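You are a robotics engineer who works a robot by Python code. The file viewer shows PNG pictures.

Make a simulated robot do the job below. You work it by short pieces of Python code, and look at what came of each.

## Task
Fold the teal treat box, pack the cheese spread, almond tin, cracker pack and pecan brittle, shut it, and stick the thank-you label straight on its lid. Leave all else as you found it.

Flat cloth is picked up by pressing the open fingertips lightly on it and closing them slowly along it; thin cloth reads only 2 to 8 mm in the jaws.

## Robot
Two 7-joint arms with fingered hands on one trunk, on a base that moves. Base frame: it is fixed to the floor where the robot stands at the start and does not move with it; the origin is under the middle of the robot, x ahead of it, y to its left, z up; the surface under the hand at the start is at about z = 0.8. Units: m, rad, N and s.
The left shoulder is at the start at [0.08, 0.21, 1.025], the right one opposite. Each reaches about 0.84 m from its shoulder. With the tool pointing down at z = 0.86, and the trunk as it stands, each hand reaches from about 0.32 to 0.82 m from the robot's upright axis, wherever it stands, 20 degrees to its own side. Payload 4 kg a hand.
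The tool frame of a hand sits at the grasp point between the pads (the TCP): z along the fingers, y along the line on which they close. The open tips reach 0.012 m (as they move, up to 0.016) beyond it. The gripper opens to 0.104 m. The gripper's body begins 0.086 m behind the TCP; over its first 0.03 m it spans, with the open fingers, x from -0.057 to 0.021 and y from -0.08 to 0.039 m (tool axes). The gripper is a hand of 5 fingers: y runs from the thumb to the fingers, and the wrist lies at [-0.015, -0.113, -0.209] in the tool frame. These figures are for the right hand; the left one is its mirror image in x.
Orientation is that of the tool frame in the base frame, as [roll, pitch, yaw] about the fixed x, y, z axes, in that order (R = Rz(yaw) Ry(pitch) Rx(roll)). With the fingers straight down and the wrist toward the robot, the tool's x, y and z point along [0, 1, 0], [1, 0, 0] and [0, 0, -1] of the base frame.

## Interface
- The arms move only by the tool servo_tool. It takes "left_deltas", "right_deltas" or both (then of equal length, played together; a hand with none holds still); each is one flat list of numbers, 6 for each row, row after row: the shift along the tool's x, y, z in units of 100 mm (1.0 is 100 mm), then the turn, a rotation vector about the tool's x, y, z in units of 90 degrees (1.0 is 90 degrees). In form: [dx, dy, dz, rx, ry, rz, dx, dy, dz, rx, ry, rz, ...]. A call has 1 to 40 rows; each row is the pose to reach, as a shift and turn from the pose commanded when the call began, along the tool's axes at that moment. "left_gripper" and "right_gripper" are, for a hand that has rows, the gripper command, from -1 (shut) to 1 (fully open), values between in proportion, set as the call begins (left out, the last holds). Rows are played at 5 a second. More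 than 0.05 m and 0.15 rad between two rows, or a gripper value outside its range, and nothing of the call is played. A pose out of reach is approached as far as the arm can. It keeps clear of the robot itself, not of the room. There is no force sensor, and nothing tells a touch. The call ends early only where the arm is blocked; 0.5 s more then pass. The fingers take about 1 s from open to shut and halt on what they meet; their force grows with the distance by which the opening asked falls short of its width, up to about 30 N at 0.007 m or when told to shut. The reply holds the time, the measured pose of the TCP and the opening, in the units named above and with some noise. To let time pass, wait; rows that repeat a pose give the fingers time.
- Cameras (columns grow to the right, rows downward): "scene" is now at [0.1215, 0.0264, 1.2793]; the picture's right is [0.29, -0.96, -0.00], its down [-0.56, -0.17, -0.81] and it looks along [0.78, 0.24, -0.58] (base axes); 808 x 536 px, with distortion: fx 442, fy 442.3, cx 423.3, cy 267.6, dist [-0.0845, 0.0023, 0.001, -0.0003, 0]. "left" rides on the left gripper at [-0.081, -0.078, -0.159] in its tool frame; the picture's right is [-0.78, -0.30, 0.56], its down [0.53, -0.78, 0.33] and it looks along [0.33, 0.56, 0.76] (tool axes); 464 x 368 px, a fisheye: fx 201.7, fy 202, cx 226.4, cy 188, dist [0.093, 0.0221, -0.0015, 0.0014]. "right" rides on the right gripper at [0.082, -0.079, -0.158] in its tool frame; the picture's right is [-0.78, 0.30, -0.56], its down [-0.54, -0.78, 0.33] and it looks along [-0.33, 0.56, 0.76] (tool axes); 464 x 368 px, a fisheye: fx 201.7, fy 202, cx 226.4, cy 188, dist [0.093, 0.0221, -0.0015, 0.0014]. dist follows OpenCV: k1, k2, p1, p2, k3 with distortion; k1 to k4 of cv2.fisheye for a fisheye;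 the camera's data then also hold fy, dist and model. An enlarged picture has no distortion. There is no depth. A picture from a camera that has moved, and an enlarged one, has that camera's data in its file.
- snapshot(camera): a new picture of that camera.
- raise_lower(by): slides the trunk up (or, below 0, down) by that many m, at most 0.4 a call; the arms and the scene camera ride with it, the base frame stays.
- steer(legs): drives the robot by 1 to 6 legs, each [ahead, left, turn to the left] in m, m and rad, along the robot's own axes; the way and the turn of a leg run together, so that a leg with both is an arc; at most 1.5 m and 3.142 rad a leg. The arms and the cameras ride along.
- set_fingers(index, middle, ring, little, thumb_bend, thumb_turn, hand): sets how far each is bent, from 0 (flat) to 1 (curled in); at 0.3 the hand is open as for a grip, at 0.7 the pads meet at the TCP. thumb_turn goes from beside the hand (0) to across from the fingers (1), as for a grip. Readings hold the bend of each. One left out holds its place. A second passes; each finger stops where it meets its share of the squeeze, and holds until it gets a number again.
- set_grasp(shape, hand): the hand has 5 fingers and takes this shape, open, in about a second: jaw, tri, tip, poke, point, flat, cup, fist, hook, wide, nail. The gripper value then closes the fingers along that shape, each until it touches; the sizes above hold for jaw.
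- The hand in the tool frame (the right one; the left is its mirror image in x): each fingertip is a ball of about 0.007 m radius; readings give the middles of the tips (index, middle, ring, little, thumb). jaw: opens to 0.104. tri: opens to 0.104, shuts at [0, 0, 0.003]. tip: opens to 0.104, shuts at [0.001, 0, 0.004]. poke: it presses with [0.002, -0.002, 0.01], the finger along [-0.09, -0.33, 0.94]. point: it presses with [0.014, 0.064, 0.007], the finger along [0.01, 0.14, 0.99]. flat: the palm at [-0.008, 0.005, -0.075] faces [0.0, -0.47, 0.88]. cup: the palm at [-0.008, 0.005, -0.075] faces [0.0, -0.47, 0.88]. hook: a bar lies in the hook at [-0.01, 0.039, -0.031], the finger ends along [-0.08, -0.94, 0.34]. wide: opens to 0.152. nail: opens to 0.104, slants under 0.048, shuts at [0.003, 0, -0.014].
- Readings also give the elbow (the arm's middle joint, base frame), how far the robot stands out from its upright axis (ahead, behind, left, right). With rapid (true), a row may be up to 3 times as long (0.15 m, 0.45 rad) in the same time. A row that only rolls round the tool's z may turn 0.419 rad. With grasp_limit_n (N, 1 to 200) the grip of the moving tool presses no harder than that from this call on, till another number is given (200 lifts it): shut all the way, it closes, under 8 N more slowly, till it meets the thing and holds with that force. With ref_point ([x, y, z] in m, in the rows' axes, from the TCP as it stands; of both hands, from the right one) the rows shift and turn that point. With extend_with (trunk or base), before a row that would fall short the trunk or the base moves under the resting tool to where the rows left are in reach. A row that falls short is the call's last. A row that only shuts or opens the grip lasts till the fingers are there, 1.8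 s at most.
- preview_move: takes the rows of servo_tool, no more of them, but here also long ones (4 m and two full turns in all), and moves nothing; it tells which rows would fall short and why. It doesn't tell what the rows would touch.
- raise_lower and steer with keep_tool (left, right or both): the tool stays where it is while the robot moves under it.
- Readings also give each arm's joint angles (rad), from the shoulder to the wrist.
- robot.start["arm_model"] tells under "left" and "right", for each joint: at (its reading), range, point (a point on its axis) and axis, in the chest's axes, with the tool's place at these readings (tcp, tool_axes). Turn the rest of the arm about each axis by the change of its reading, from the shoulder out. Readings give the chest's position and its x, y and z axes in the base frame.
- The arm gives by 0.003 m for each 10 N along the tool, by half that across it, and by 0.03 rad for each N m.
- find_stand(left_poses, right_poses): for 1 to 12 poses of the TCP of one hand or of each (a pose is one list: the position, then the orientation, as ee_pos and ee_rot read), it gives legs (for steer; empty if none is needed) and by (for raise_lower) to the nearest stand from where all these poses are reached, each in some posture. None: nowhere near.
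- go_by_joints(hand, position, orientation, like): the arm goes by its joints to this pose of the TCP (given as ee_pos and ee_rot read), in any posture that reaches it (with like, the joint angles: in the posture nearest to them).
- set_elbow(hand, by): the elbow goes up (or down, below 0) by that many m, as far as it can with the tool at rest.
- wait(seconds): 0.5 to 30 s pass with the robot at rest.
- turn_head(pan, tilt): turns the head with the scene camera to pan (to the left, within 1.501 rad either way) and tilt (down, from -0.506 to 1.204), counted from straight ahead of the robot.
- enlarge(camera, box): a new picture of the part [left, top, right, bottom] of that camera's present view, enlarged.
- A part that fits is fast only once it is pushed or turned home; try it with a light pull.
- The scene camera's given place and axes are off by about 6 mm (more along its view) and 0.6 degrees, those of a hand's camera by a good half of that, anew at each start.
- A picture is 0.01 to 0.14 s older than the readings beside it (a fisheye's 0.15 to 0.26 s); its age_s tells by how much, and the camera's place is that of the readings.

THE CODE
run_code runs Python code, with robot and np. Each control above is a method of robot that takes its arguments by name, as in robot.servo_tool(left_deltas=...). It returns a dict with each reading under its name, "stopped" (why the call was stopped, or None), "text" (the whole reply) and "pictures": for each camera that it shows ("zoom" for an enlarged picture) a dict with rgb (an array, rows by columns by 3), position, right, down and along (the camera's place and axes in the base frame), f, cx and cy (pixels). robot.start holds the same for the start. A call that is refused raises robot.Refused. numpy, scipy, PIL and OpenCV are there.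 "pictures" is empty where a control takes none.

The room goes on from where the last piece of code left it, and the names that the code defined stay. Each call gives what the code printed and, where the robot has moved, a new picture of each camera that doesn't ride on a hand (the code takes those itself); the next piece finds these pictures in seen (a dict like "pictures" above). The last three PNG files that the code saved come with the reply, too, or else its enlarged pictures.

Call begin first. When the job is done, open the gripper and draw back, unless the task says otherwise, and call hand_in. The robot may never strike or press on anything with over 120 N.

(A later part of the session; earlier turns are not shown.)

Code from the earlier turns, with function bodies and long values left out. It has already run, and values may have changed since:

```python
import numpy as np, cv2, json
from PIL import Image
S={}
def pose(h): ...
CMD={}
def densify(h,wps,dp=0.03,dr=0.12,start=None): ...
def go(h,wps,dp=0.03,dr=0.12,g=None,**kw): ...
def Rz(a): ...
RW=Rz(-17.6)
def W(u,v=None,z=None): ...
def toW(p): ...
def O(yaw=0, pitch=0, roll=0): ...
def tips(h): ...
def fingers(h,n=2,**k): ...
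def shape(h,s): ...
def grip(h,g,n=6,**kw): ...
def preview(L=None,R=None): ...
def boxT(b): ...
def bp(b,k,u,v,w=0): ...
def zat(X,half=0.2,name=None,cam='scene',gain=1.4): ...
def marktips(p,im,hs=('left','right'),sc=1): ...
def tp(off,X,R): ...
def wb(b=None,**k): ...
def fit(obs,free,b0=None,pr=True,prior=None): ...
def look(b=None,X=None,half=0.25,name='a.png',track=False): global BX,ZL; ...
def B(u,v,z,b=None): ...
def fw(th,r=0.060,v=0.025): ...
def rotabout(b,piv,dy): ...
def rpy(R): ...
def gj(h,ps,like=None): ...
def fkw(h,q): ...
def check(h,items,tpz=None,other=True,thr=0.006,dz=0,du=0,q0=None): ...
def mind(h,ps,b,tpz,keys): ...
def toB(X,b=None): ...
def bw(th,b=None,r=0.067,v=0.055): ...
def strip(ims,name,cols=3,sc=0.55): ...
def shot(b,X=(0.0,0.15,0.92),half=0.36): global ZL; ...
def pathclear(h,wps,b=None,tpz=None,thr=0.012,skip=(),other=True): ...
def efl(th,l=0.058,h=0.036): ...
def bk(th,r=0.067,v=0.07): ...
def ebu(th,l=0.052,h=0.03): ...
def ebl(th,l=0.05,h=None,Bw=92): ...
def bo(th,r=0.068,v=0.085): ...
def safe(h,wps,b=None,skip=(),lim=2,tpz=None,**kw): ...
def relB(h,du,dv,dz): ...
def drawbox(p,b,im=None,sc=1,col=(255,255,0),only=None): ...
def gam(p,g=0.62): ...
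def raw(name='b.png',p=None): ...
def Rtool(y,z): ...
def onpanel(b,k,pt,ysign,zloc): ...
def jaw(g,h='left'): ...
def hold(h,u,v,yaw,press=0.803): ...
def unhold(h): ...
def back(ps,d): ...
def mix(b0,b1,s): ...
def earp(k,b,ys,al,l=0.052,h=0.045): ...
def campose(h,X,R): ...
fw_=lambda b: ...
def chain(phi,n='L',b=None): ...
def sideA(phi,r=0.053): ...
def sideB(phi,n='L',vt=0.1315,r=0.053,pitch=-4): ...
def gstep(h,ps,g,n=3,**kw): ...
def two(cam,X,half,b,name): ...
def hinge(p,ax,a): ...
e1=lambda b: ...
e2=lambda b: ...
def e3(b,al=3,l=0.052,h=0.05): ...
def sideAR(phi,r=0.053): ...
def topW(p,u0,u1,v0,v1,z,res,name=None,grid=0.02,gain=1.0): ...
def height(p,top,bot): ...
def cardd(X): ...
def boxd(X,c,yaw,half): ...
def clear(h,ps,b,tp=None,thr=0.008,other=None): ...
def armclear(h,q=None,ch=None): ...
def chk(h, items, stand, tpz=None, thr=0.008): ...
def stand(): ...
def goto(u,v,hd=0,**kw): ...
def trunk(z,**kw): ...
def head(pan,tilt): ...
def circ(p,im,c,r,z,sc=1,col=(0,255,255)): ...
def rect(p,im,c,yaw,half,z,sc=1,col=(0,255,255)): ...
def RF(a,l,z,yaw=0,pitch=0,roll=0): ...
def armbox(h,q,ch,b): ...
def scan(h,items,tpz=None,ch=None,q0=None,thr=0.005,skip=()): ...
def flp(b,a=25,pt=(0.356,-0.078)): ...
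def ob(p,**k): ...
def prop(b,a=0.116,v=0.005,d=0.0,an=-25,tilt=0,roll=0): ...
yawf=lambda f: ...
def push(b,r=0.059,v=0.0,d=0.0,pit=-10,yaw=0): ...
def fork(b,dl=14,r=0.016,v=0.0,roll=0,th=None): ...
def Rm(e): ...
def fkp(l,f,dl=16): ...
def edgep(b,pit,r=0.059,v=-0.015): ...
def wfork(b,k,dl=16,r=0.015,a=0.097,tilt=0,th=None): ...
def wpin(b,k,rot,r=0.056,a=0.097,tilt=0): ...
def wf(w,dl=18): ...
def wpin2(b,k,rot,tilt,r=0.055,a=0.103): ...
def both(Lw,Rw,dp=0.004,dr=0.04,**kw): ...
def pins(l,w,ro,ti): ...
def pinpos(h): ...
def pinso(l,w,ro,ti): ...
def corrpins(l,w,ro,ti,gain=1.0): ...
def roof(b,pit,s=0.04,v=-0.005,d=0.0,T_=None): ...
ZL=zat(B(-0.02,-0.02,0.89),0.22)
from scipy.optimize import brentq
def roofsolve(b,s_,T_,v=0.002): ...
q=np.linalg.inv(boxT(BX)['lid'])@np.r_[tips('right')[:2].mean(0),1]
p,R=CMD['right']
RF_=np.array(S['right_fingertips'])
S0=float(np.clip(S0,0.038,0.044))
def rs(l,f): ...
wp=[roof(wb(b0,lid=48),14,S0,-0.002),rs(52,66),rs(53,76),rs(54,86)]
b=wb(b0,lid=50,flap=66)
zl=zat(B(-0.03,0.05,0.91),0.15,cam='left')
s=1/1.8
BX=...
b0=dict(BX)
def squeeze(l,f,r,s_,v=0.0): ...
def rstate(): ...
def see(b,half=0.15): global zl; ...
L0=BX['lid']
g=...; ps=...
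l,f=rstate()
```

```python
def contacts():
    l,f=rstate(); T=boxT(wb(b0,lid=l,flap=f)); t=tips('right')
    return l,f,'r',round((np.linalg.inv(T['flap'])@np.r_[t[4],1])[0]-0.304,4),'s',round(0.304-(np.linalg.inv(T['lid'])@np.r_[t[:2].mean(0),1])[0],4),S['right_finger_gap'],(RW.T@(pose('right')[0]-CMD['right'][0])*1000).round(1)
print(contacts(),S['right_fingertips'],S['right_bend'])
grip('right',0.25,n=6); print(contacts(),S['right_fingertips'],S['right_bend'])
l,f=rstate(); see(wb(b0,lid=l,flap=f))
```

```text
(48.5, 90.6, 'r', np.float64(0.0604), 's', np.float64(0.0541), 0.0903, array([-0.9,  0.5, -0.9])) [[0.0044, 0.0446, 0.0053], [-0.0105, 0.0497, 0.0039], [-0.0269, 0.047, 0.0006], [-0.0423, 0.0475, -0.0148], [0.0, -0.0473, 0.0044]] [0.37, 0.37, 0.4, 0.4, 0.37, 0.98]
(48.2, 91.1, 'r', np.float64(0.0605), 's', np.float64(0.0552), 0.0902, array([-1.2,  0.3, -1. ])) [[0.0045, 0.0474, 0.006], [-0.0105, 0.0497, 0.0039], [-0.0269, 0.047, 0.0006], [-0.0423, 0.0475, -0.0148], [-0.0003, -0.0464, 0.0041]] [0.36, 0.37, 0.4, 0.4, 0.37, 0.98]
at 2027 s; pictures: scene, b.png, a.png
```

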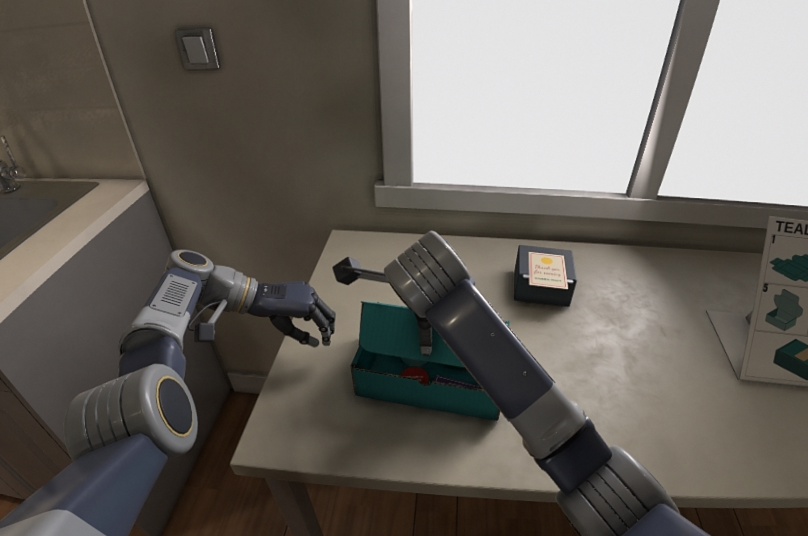

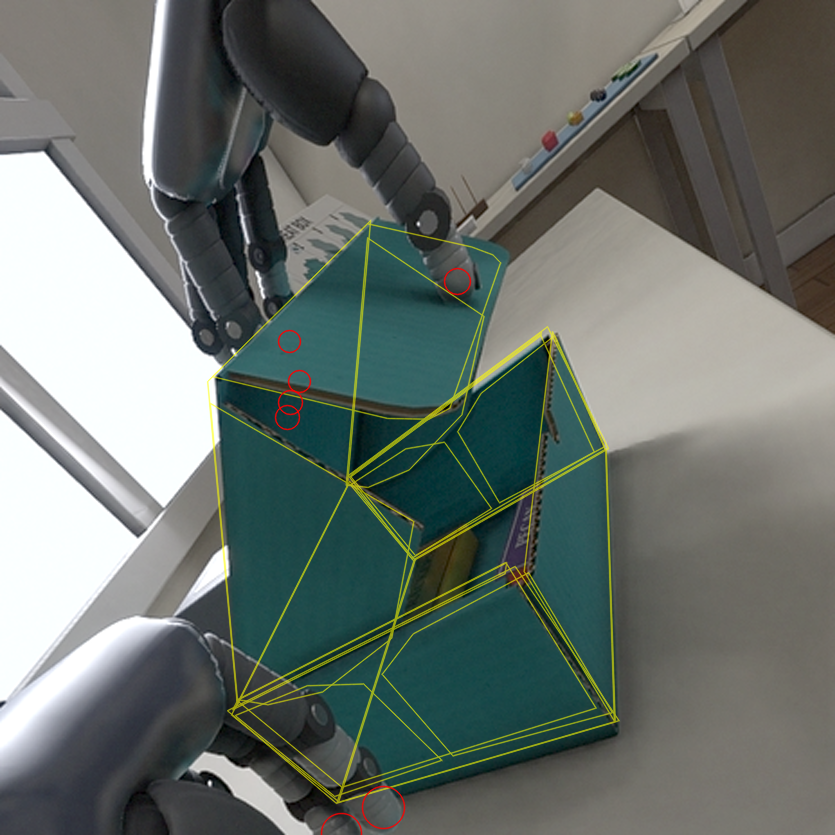

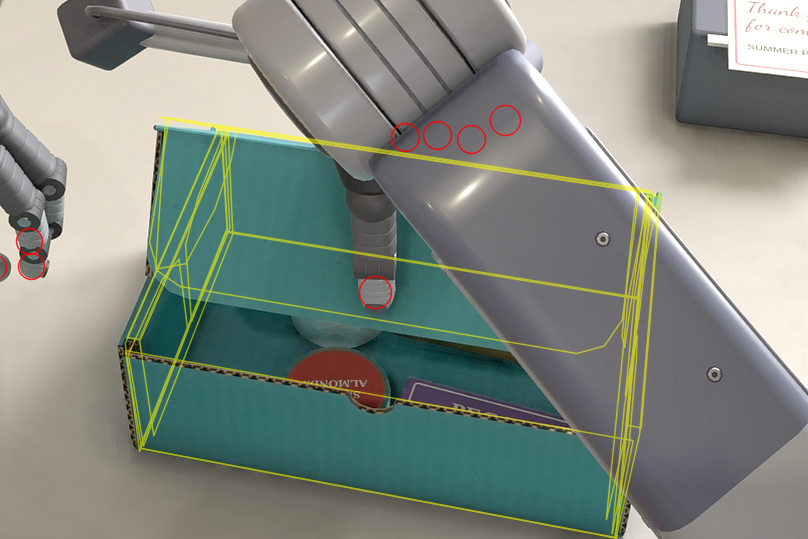

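```python
fingers('right',2,index=0.42,middle=0.42,ring=0.42,thumb_bend=0.43)
print(contacts(),S['right_fingertips'],S['right_bend'])
l,f=rstate(); see(wb(b0,lid=l,flap=f))
```

```text
(48.6, 92.2, 'r', np.float64(0.0548), 's', np.float64(0.0535), 0.0775, array([-0.7,  0.1, -1.1])) [[0.0058, 0.0502, 0.0044], [-0.0107, 0.0426, 0.0033], [-0.0266, 0.0438, -0.0006], [-0.0423, 0.0475, -0.0148], [0.0014, -0.0428, 0.0019]] [0.37, 0.43, 0.42, 0.4, 0.46, 0.98]
at 2031 s; pictures: scene, b.png, a.png
```

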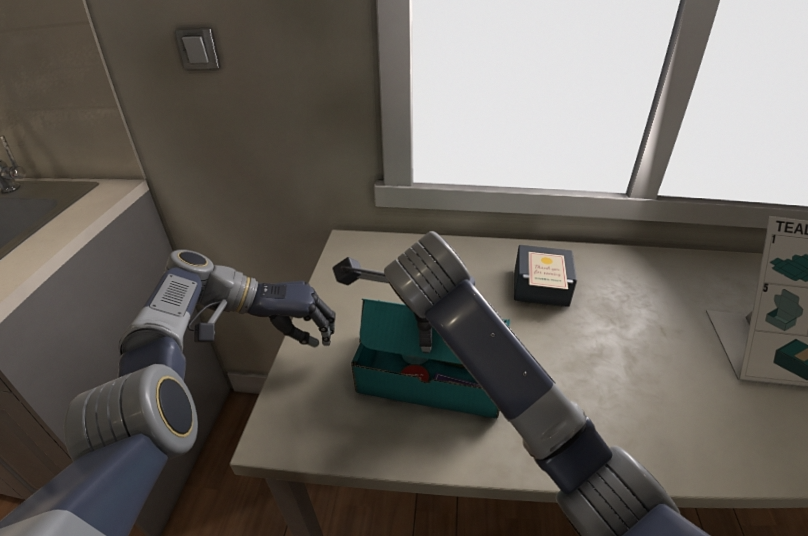

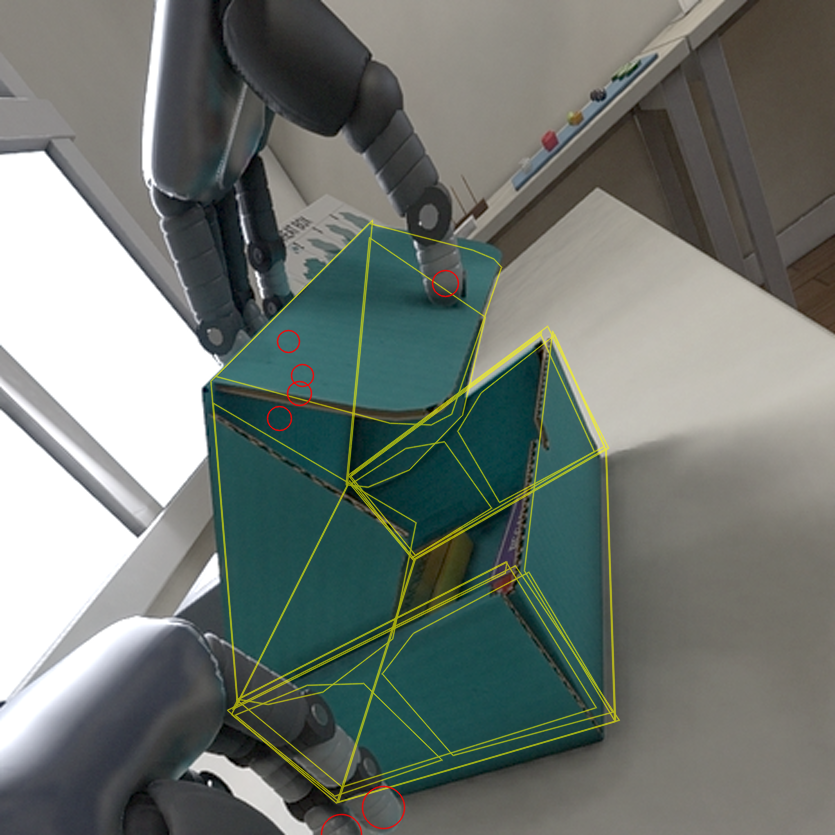

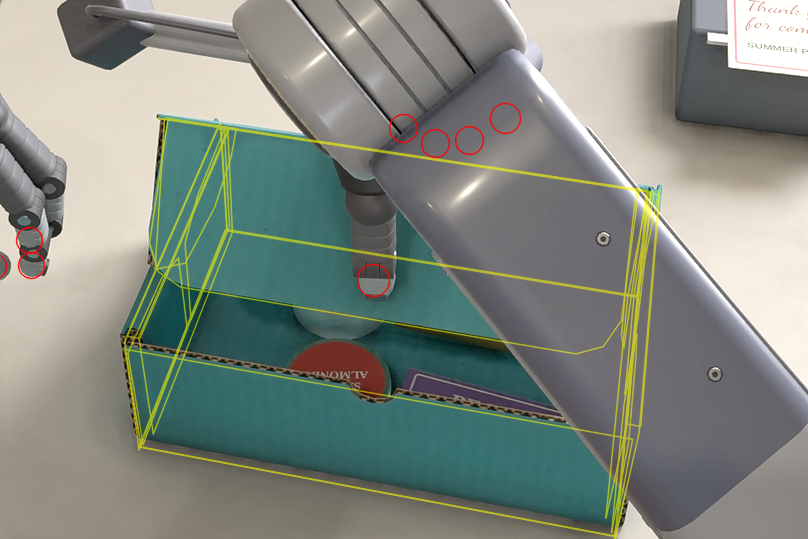

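```python
s=1/1.8
b=fit(ob(ZL,FtL=(126,340),FbL=(141,441),lL=(158,117),ftip=(240,295),ftip_=(480,338),nL=(349,384),nR=(396,392),Ftop=(540,413),Fbot=(500,504))+ob(zl,lL=(204*s,389*s),wL1=(408*s,536*s),FbL=(603*s,738*s),FtR=(544*s,346*s),FbR=(603*s,459*s),ftip=(484*s,310*s),ftL=(447*s,403*s)),['u','v','yaw','lid','F','flap'],wb(b0,lid=50,flap=88,u=0.086))
b0=dict(b); BX=dict(b); print(contacts()); print(clear('right',pose('right'),b,None,0.02))
Image.fromarray(marktips(zl,drawbox(zl,b,sc=1.8),sc=1.8)).save('b.png')
zr=zat(B(-0.02,0.0,0.94),0.08,cam='right'); Image.fromarray(marktips(zr,drawbox(zr,b,sc=1.6),sc=1.6)).save('a.png')
```

```text
{'u': 0.086, 'v': -0.0584, 'yaw': -8.819, 'lid': 49.8286, 'F': 87.382, 'flap': 86.2862} res [ 0.  2.  0. -0.  0. -1. -0.  3.  0. -3. -2. -3. -1. -3.  2.  4. -1.  2.  2. -9.  0. -5. -2. -4.  1.  2.  0.]
(51.0, 84.9, 'r', np.float64(0.0536), 's', np.float64(0.0493), 0.0775, array([-0.7,  0.1, -1.1]))
{'m-lid': -4, 'l-lid': 12, 'i-lid': 0, 'r-lid': -1, 't-flap': 0}
at 2031 s; pictures: b.png, a.png
```

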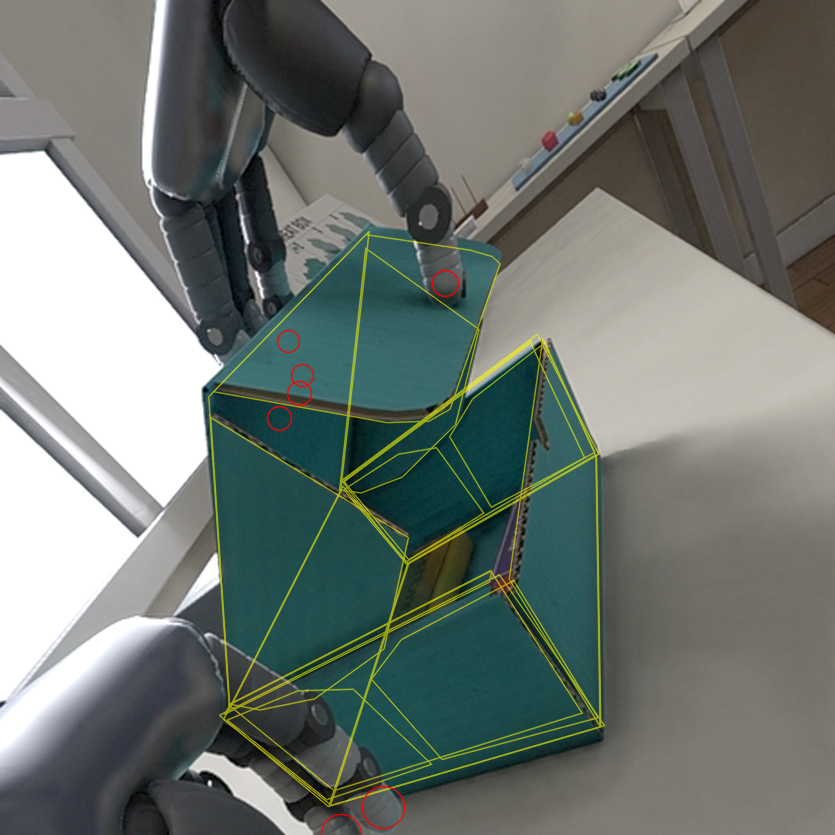

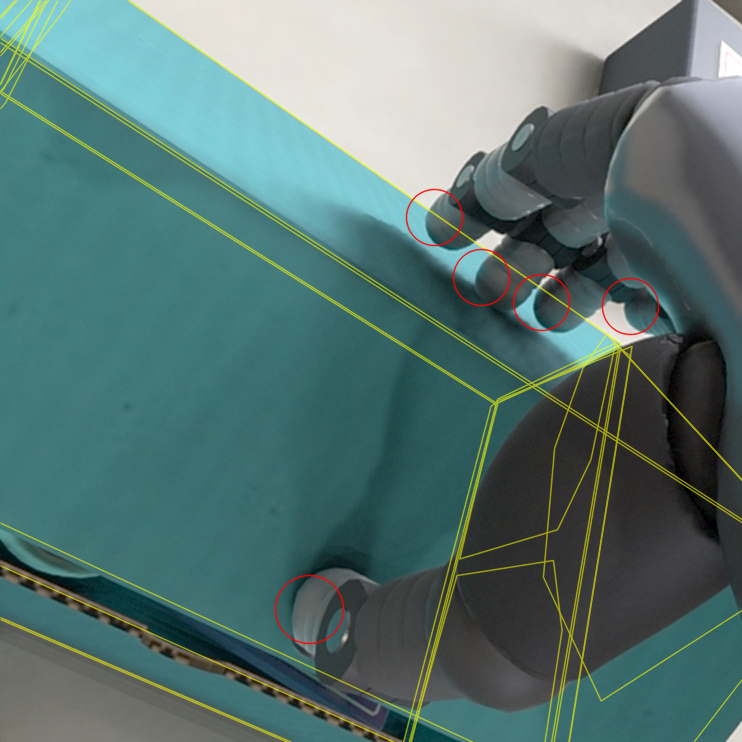

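```python
fingers('right',2,index=0.48,middle=0.49,ring=0.48)
print(contacts(),S['right_fingertips'],S['right_bend'])
l,f=rstate(); see(wb(b0,lid=l,flap=f))
```

```text
(54.7, 80.1, 'r', np.float64(0.0442), 's', np.float64(0.043), 0.0632, array([-0.7,  0. , -1. ])) [[0.006, 0.0359, 0.0039], [-0.0107, 0.0374, 0.0043], [-0.0267, 0.0366, -0.0002], [-0.0423, 0.0475, -0.0148], [0.0014, -0.0425, 0.0022]] [0.47, 0.47, 0.48, 0.4, 0.48, 0.99]
at 2033 s; pictures: scene, b.png, a.png
```

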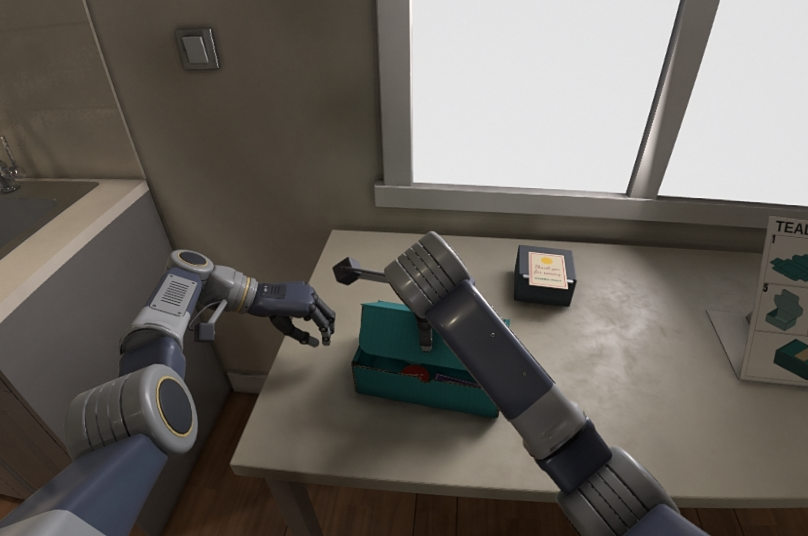

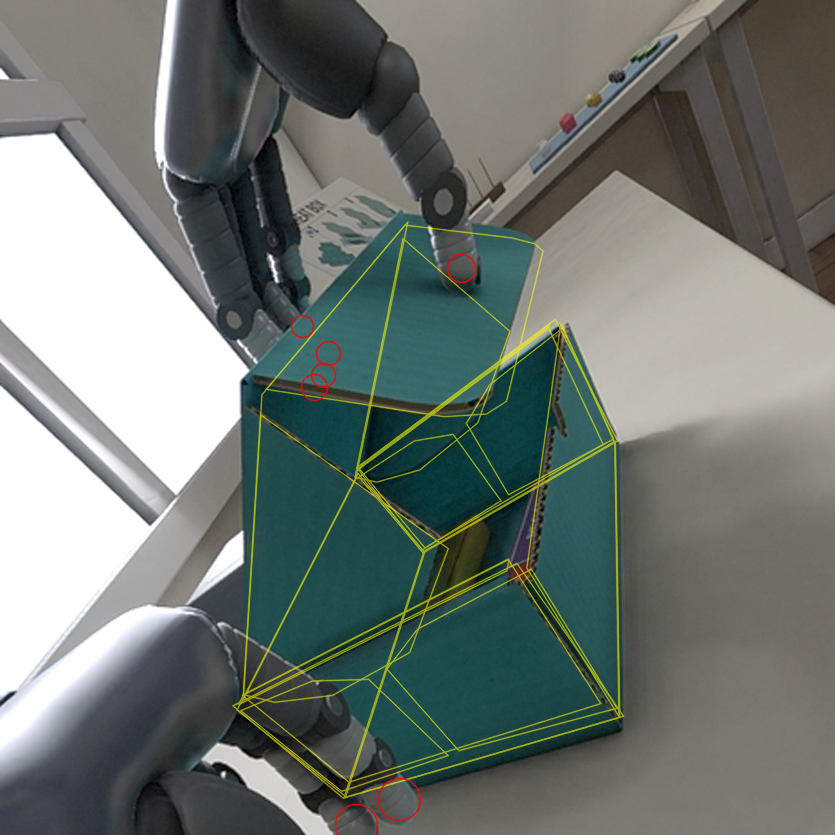

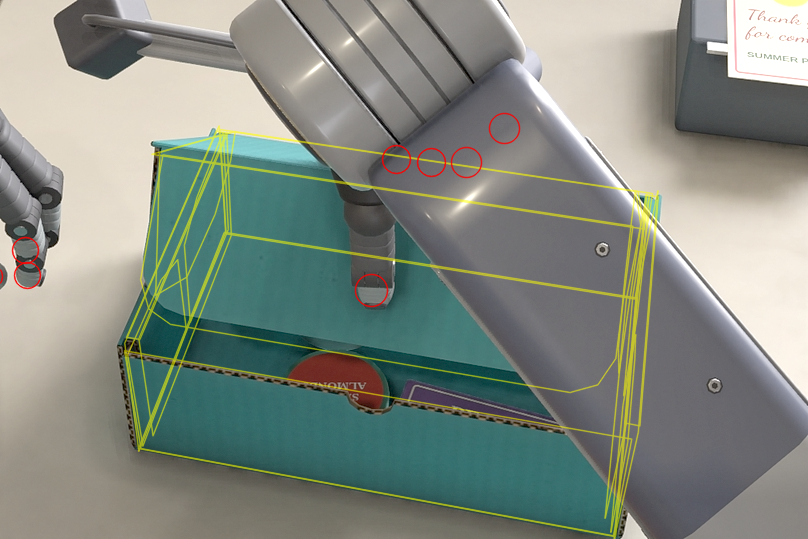

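```python
b=fit(ob(ZL,FtL=(123,349),FbL=(138,449),lL=(152,146),ftip=(240,329),ftip_=(480,371),nL=(347,393),nR=(394,401),Ftop=(540,425),Fbot=(500,514))+ob(zl,lL=(243*s,382*s),wL1=(438*s,540*s),FbL=(622*s,728*s),FtR=(566*s,326*s),FbR=(620*s,443*s),ftip=(514*s,310*s),ftL=(483*s,399*s)),['u','v','yaw','lid','F','flap'],wb(b0,lid=52.5,flap=84))
T=boxT(b); t=tips('right')
for i in range(3): print((np.linalg.inv(T['lid'])@np.r_[t[i],1]).round(4))
print((np.linalg.inv(T['flap'])@np.r_[t[4],1]).round(4))
b0=dict(b); BX=dict(b)
p,R=CMD['right']
go('right',[(p+RW@Rz(b['yaw'])@np.array([-0.004,0,0.015]),O(b['yaw'],-12)),(p+RW@Rz(b['yaw'])@np.array([0.005,0,0.05]),O(b['yaw'],0))],dp=0.004,dr=0.04)
shape('right','jaw'); grip('right',1.0,n=4); RF_=np.array(S['right_fingertips']); print(RF_)
see(wb(b0,lid=48,flap=66))
```

```text
{'u': 0.0865, 'v': -0.0585, 'yaw': -9.1556, 'lid': 53.3501, 'F': 87.2783, 'flap': 82.5336} res [-0.  2.  0.  1.  1. -2.  3.  3. -0. -2. -2. -2. -1. -5.  3.  6. -0.  3.  0. -8. -2. -3. -1. -2. -2.  5. -0.]
[ 0.2623  0.0054 -0.0052  1.    ]
[ 0.2608 -0.0113 -0.0061  1.    ]
[ 0.2644 -0.0273 -0.0089  1.    ]
[ 0.3518  0.0002 -0.0096  1.    ]
right err mm [-2.3  1.3  0.8] rot deg [-0.2  0.2 -0. ] gap 0.0596
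[[ 0.0058  0.0589  0.0029]
 [-0.0108  0.0588  0.004 ]
 [-0.0282  0.0601  0.0007]
 [-0.0432  0.056  -0.0179]
 [-0.0006 -0.0591  0.002 ]]
at 2039 s; pictures: scene, b.png, a.png
```

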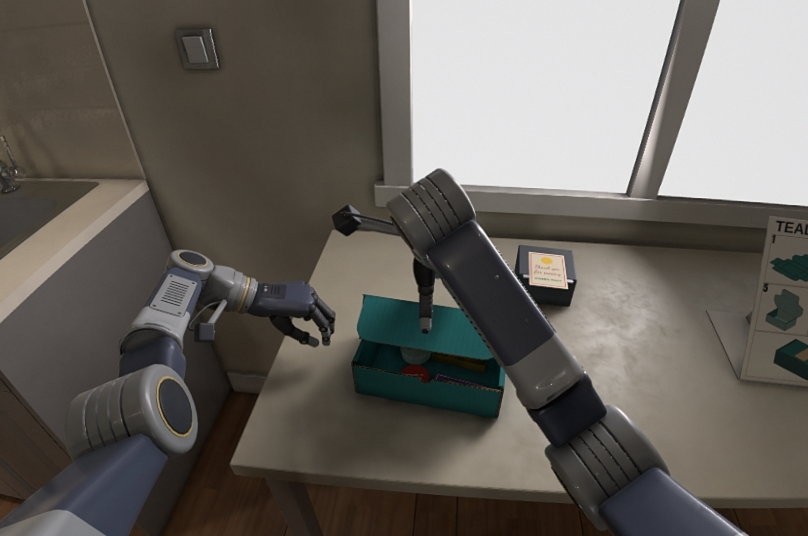

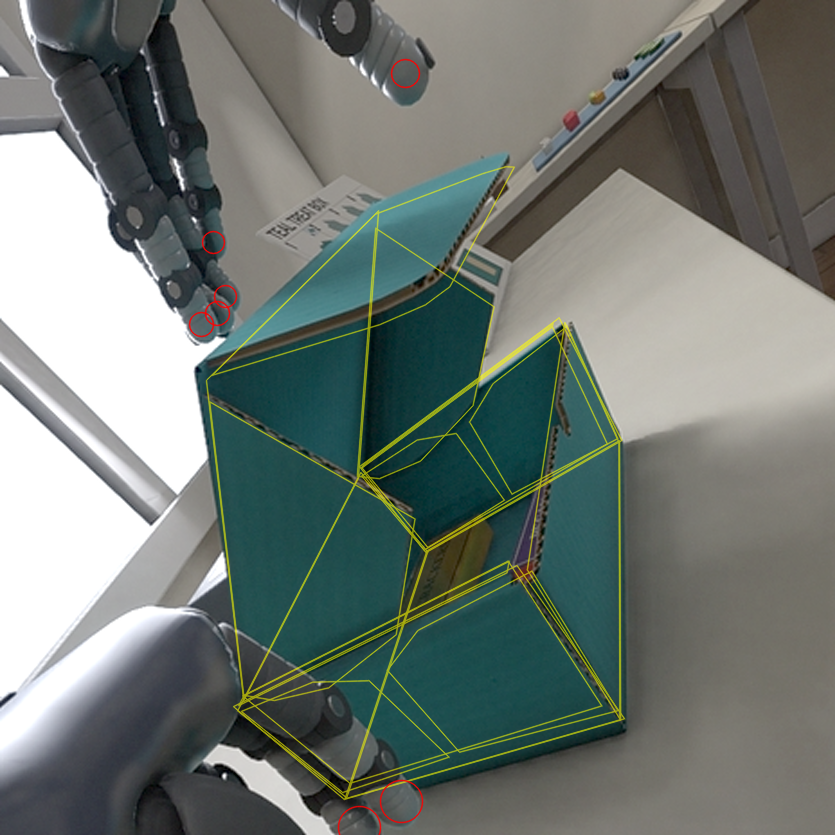

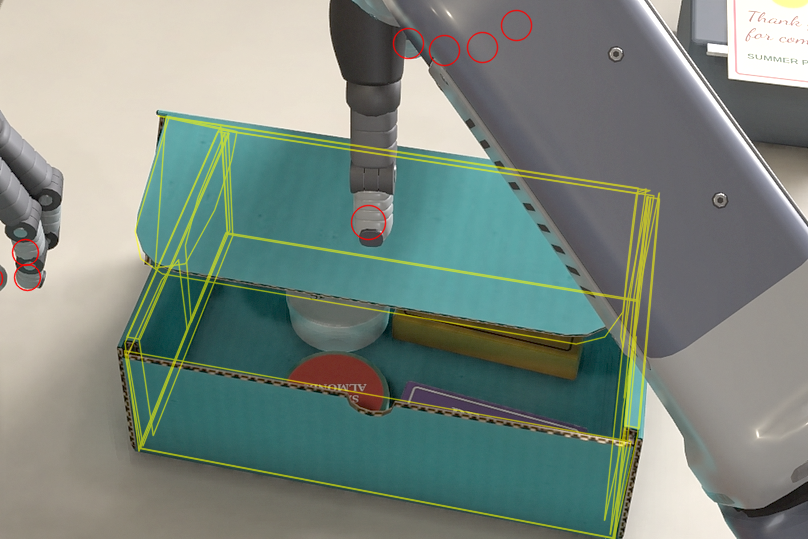

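```python
def wide(l,f,r=0.059,press=0.0,v=0.0,b_=None):
    b=wb(b_ or b0,lid=l,flap=f); Xt=bp(b,'flap',0.304+r,v,-0.0096); Ti=np.linalg.inv(boxT(b)['lid']); c=RF_[:2].mean(0)
    def q(pit):
        ps=tp(RF_[4],Xt,O(b['yaw'],pit)); return Ti@np.r_[toW(ps[0]+ps[1]@c),1]
    pit=brentq(lambda x:q(x)[2]+0.0058-press,-60,50)
    return tp(RF_[4],Xt,O(b['yaw'],pit)),pit,0.304-q(pit)[0]
for l,f in ((47,66),(48,80),(48.5,92),(49,104),(58,104),(68,104)):
    ps,pit,s_=wide(l,f); print(l,f,round(pit),round(s_,3),clear('right',ps,wb(b0,lid=l,flap=f),RF_,0.012))
wp=[back(wide(47,66)[0],0.012),wide(47,66,press=-0.001)[0],wide(47.5,74)[0],wide(48,83,press=0.001)[0],wide(48.5,93,press=0.002)[0]]
print(preview(R=densify('right',wp+[wide(49,104)[0],wide(68,104)[0]]))[:100])
go('right',wp,dp=0.003,dr=0.03)
see(wb(b0,lid=50,flap=91)); print(S['right_fingertips'])
```

```text
47 66 16 0.07 {'m-lid': -3, 'i-lid': -2, 'r-lid': 0, 't-flap': 0}
48 80 11 0.079 {'m-lid': -3, 'i-lid': -2, 'r-lid': 0, 't-flap': 0}
48.5 92 9 0.089 {'m-lid': -3, 'i-lid': -2, 'r-lid': 0, 't-flap': 0}
49 104 8 0.101 {'m-lid': -3, 't-lid': 8, 'i-lid': -2, 'r-lid': 0, 't-flap': 0}
58 104 -1 0.101 {'m-lid': -3, 't-lid': 8, 'i-lid': -2, 'r-lid': 0, 't-flap': 0}
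68 104 -11 0.101 {'t-F': -4, 'm-lid': -3, 't-lid': 8, 'i-lid': -2, 'r-lid': 0, 't-flap': 0}
every row is in reach
right fingertips at the last pose, as now bent (base frame): [[0.973, 0.096, 0
right err mm [-1.1  0.8 -0.3] rot deg [-0.  -0.1  0. ] gap 0.0963
[[0.0058, 0.0589, 0.0029], [-0.0108, 0.0591, 0.0031], [-0.0282, 0.0601, 0.0007], [-0.0434, 0.0555, -0.0197], [0.0004, -0.0588, 0.0007]]
at 2048 s; pictures: scene, b.png, a.png
```

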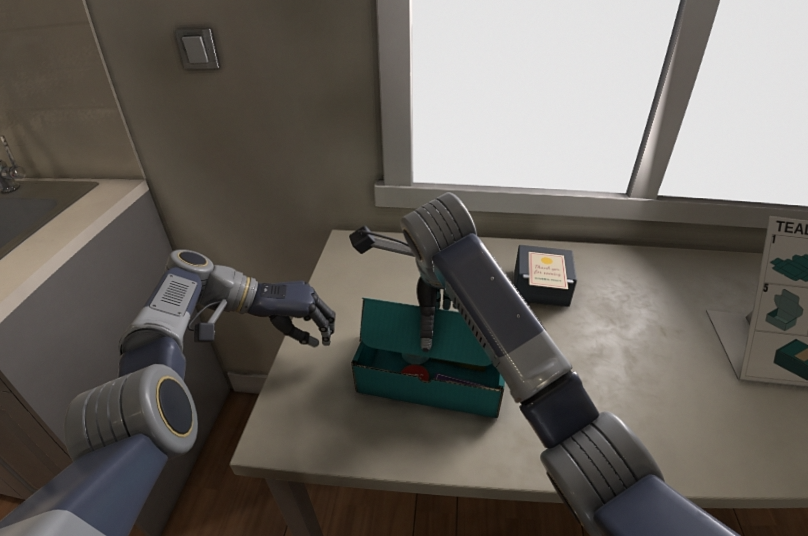

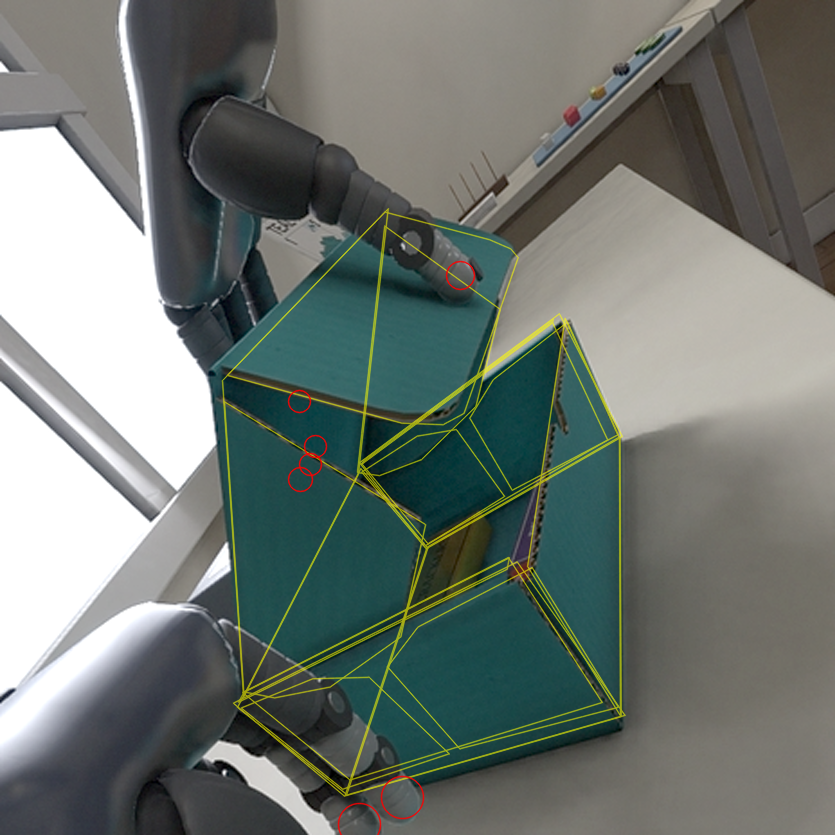

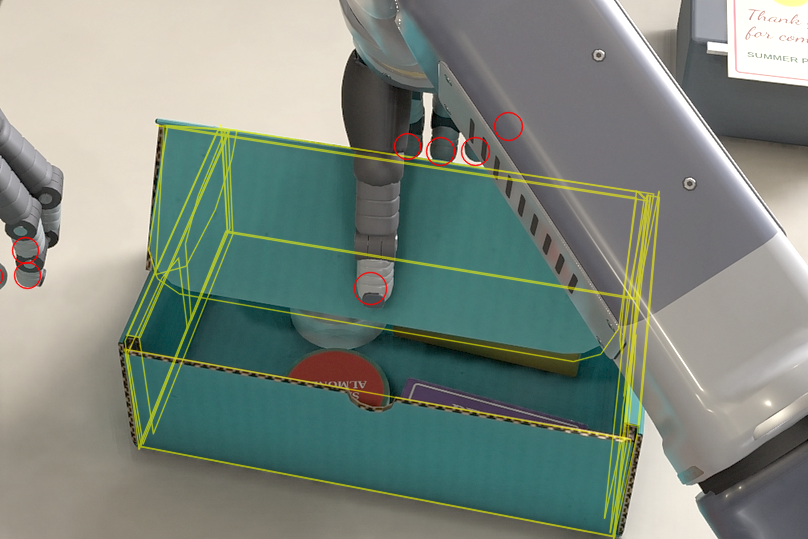

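```python
go('right',[wide(49,100,r=0.058,press=0.002)[0],wide(50,107,r=0.057,press=0.002)[0]],dp=0.002,dr=0.03)
see(wb(b0,lid=51,flap=104)); print(S['right_fingertips'])
```

```text
right err mm [-2.5  2.4 -0.2] rot deg [-0.1  0.   0.1] gap 0.0946
[[0.0063, 0.0613, 0.0018], [-0.0113, 0.0591, 0.0036], [-0.0282, 0.0601, 0.0007], [-0.0434, 0.0555, -0.0197], [0.0003, -0.0583, 0.0016]]
at 2055 s; pictures: scene, b.png, a.png
```

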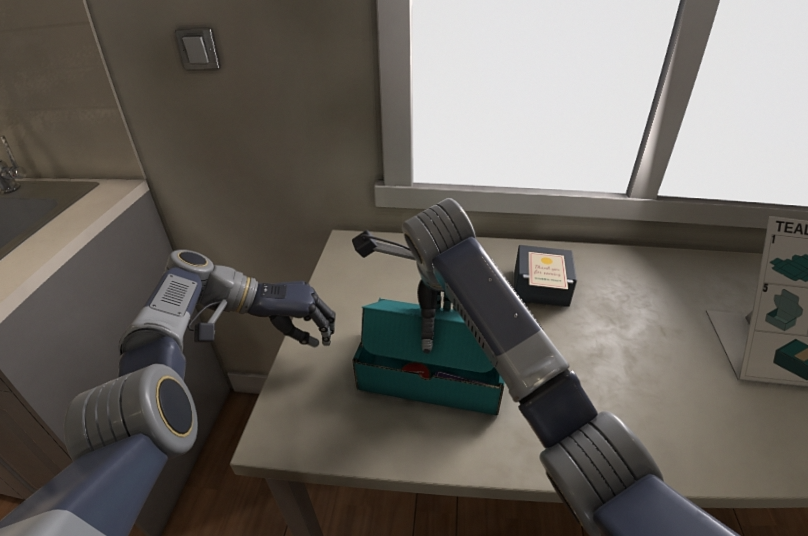

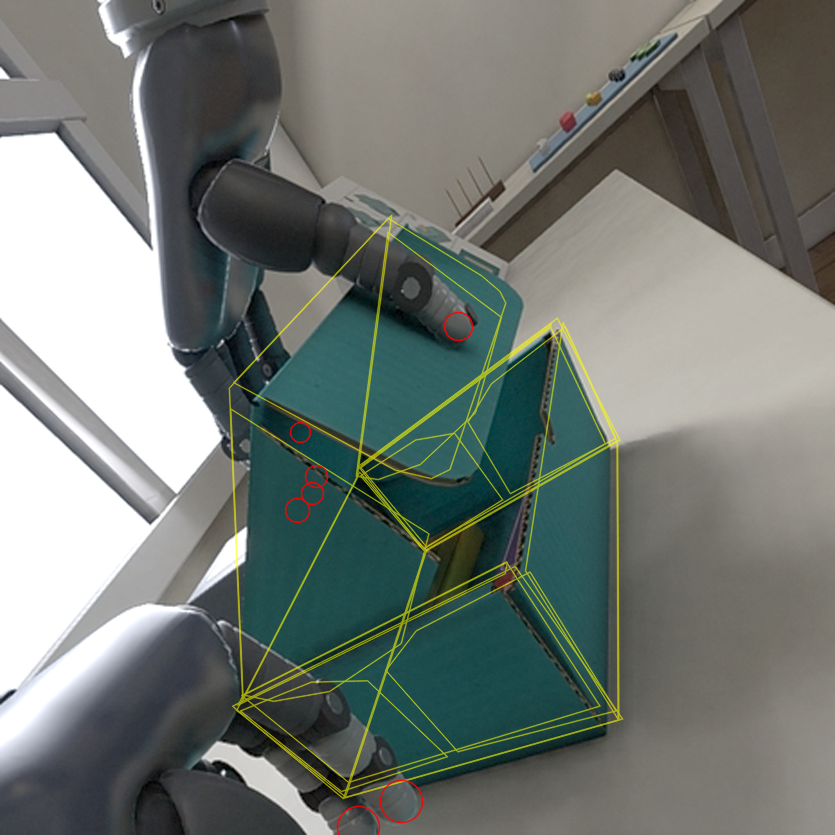

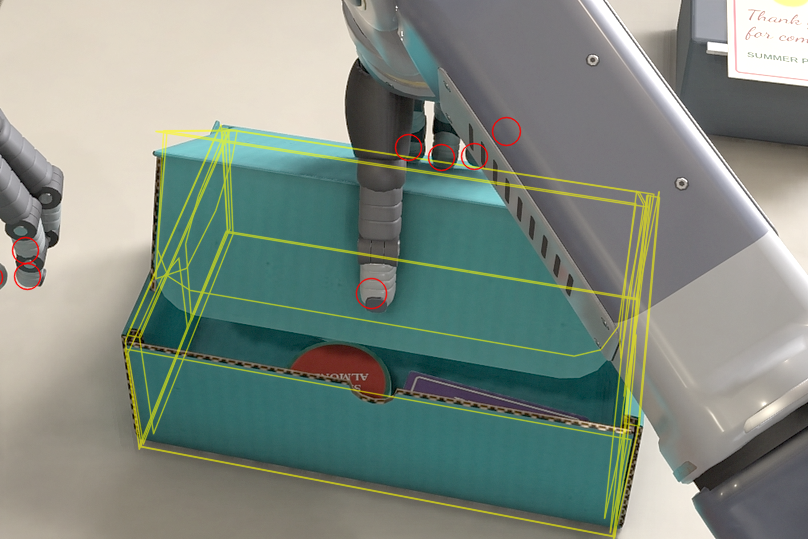

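```python
b=fit(ob(ZL,FtL=(126,340),FbL=(141,441),lL=(154,152),ftip=(240,328),ftip_=(520,372),nL=(349,384),nR=(396,392),FtR=(637,429),Fbot=(500,504))+ob(zl,lL=(254*s,403*s),wL1=(438*s,558*s),FbL=(607*s,734*s),FtR=(558*s,328*s),FbR=(612*s,444*s),ftip=(505*s,390*s),ftL=(478*s,468*s)),['u','v','yaw','lid','F','flap'],wb(b0,lid=58,flap=92,u=0.092))
T=boxT(b); t=tips('right')
for i in range(3): print((np.linalg.inv(T['lid'])@np.r_[t[i],1]).round(4))
print((np.linalg.inv(T['flap'])@np.r_[t[4],1]).round(4)); print('tip',toB(bp(b,'flap',0.377,0,-0.0015),b),toB(bp(b,'F',-0.155,0,0.0015),b))
b0=dict(b); BX=dict(b)
z3=zat(t[4]+np.array([0.02,0,0.02]),0.07,cam='right'); z4=zat(t[4]+np.array([0.01,0,0.02]),0.06,cam='left')
Image.fromarray(np.hstack([cv2.resize(gam(z4),None,fx=1.5,fy=1.5),cv2.resize(gam(z3),None,fx=1.5,fy=1.5)])).save('a.png')
```

```text
{'u': 0.0925, 'v': -0.059, 'yaw': -8.8311, 'lid': 55.9678, 'F': 86.7548, 'flap': 93.4816} res [ 1.  3.  1.  1.  1. -1.  4.  0.  1. -2. -1. -2. -6.  2. -3.  2.  5.  0.  4.  2. -8. -2. -0. -1. -0.  1.  3. -0.]
[ 0.2022  0.0082 -0.0054  1.    ]
[ 0.2034 -0.0094 -0.0028  1.    ]
[ 0.2039 -0.0263 -0.0058  1.    ]
[ 0.3507  0.0026 -0.007   1.    ]
tip [[-0.0827  0.      0.9078]] [[-0.0806 -0.      0.8807]]
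at 2059 s; pictures: a.png
```

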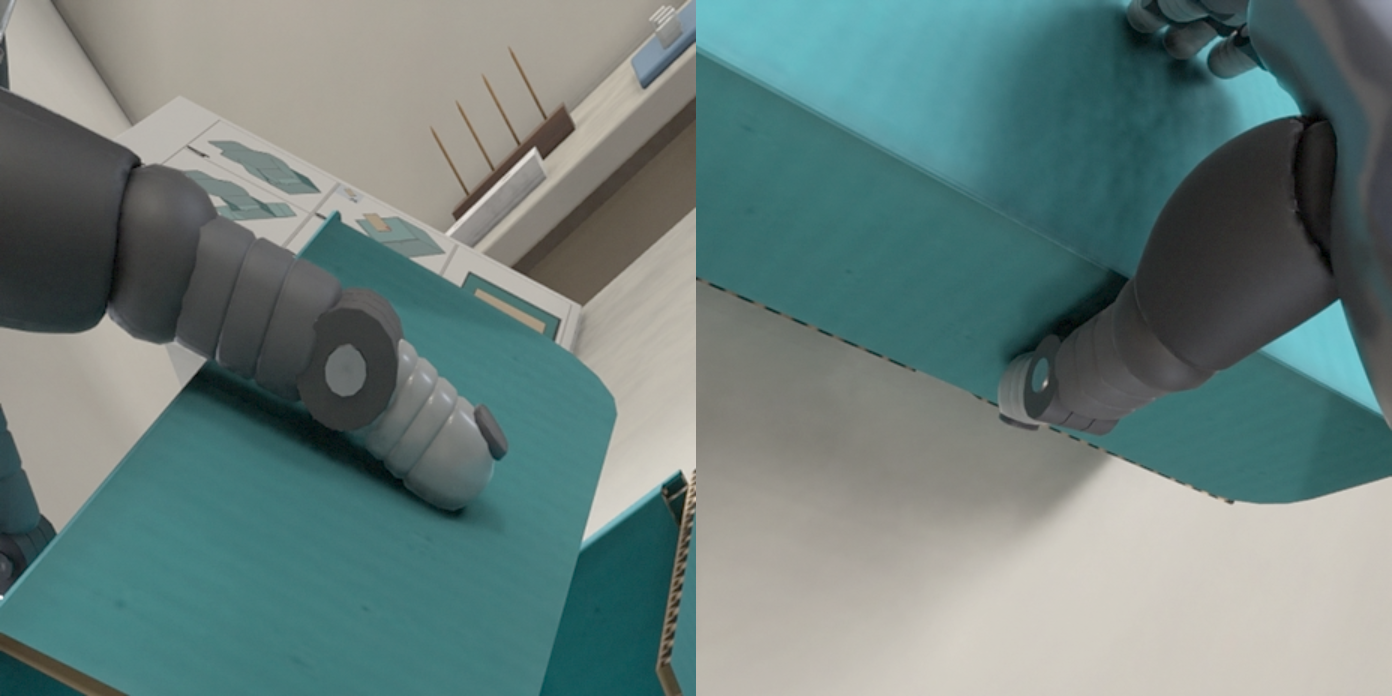

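```python
p,R=CMD['right']; D=RW@Rz(b0['yaw'])
go('right',[(p+D@np.array([-0.008,0,0.012]),R),(p+D@np.array([-0.016,0,0.035]),R),(p+D@np.array([-0.016,0,0.065]),R)],dp=0.004)
fingers('right',2,index=0.14,middle=0.15,ring=0.14,little=0.14,thumb_bend=0.47)
RF_=np.array(S['right_fingertips']); print(RF_,S['right_bend'])
b=wb(b0,lid=47,flap=66); see(b)
for l,f in ((47,66),(48,80),(48.5,92),(49,104),(58,104),(68,104)):
    ps,pit,s_=wide(l,f); print(l,f,round(pit),round(s_,3),clear('right',ps,wb(b0,lid=l,flap=f),RF_,0.03))
```

```text
right err mm [-0.5  1.8  0.8] rot deg [-0.1  0.   0. ] gap 0.0966
[[ 0.0089  0.0806 -0.0084]
 [-0.0118  0.0853 -0.0032]
 [-0.0296  0.0826 -0.01  ]
 [-0.0486  0.0689 -0.0282]
 [ 0.0024 -0.0519  0.0028]] [0.14, 0.15, 0.14, 0.13, 0.11, 1.0]
47 66 24 0.089 {'m-lid': -4, 'l-lid': 13, 'i-lid': -1, 'r-lid': 1, 't-flap': 0}
48 80 20 0.099 {'l-lid': 12, 't-lid': 27, 'r-lid': 1, 'm-lid': -4, 'i-lid': -1, 't-flap': 0}
48.5 92 18 0.109 {'m-B': 29, 'l-lid': 11, 't-lid': 16, 'r-lid': 1, 'm-lid': -4, 'i-lid': -1, 't-flap': 0}
49 104 17 0.122 {'m-B': 17, 'i-B': 24, 'r-B': 23, 'l-lid': 11, 't-lid': 4, 'r-lid': 1, 'm-lid': -4, 'i-lid': -1, 't-flap': 0}
58 104 8 0.122 {'t-F': 23, 'm-B': 17, 'i-B': 24, 'r-B': 24, 'l-lid': 11, 't-lid': 4, 'r-lid': 1, 'm-lid': -4, 'i-lid': -1, 't-flap': 0}
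68 104 -2 0.122 {'t-F': -3, 'm-B': 17, 'i-B': 24, 'r-B': 24, 'l-lid': 11, 't-lid': 4, 'r-lid': 1, 'm-lid': -4, 'i-lid': -1, 't-flap': 0}
at 2068 s; pictures: scene, b.png, a.png
```

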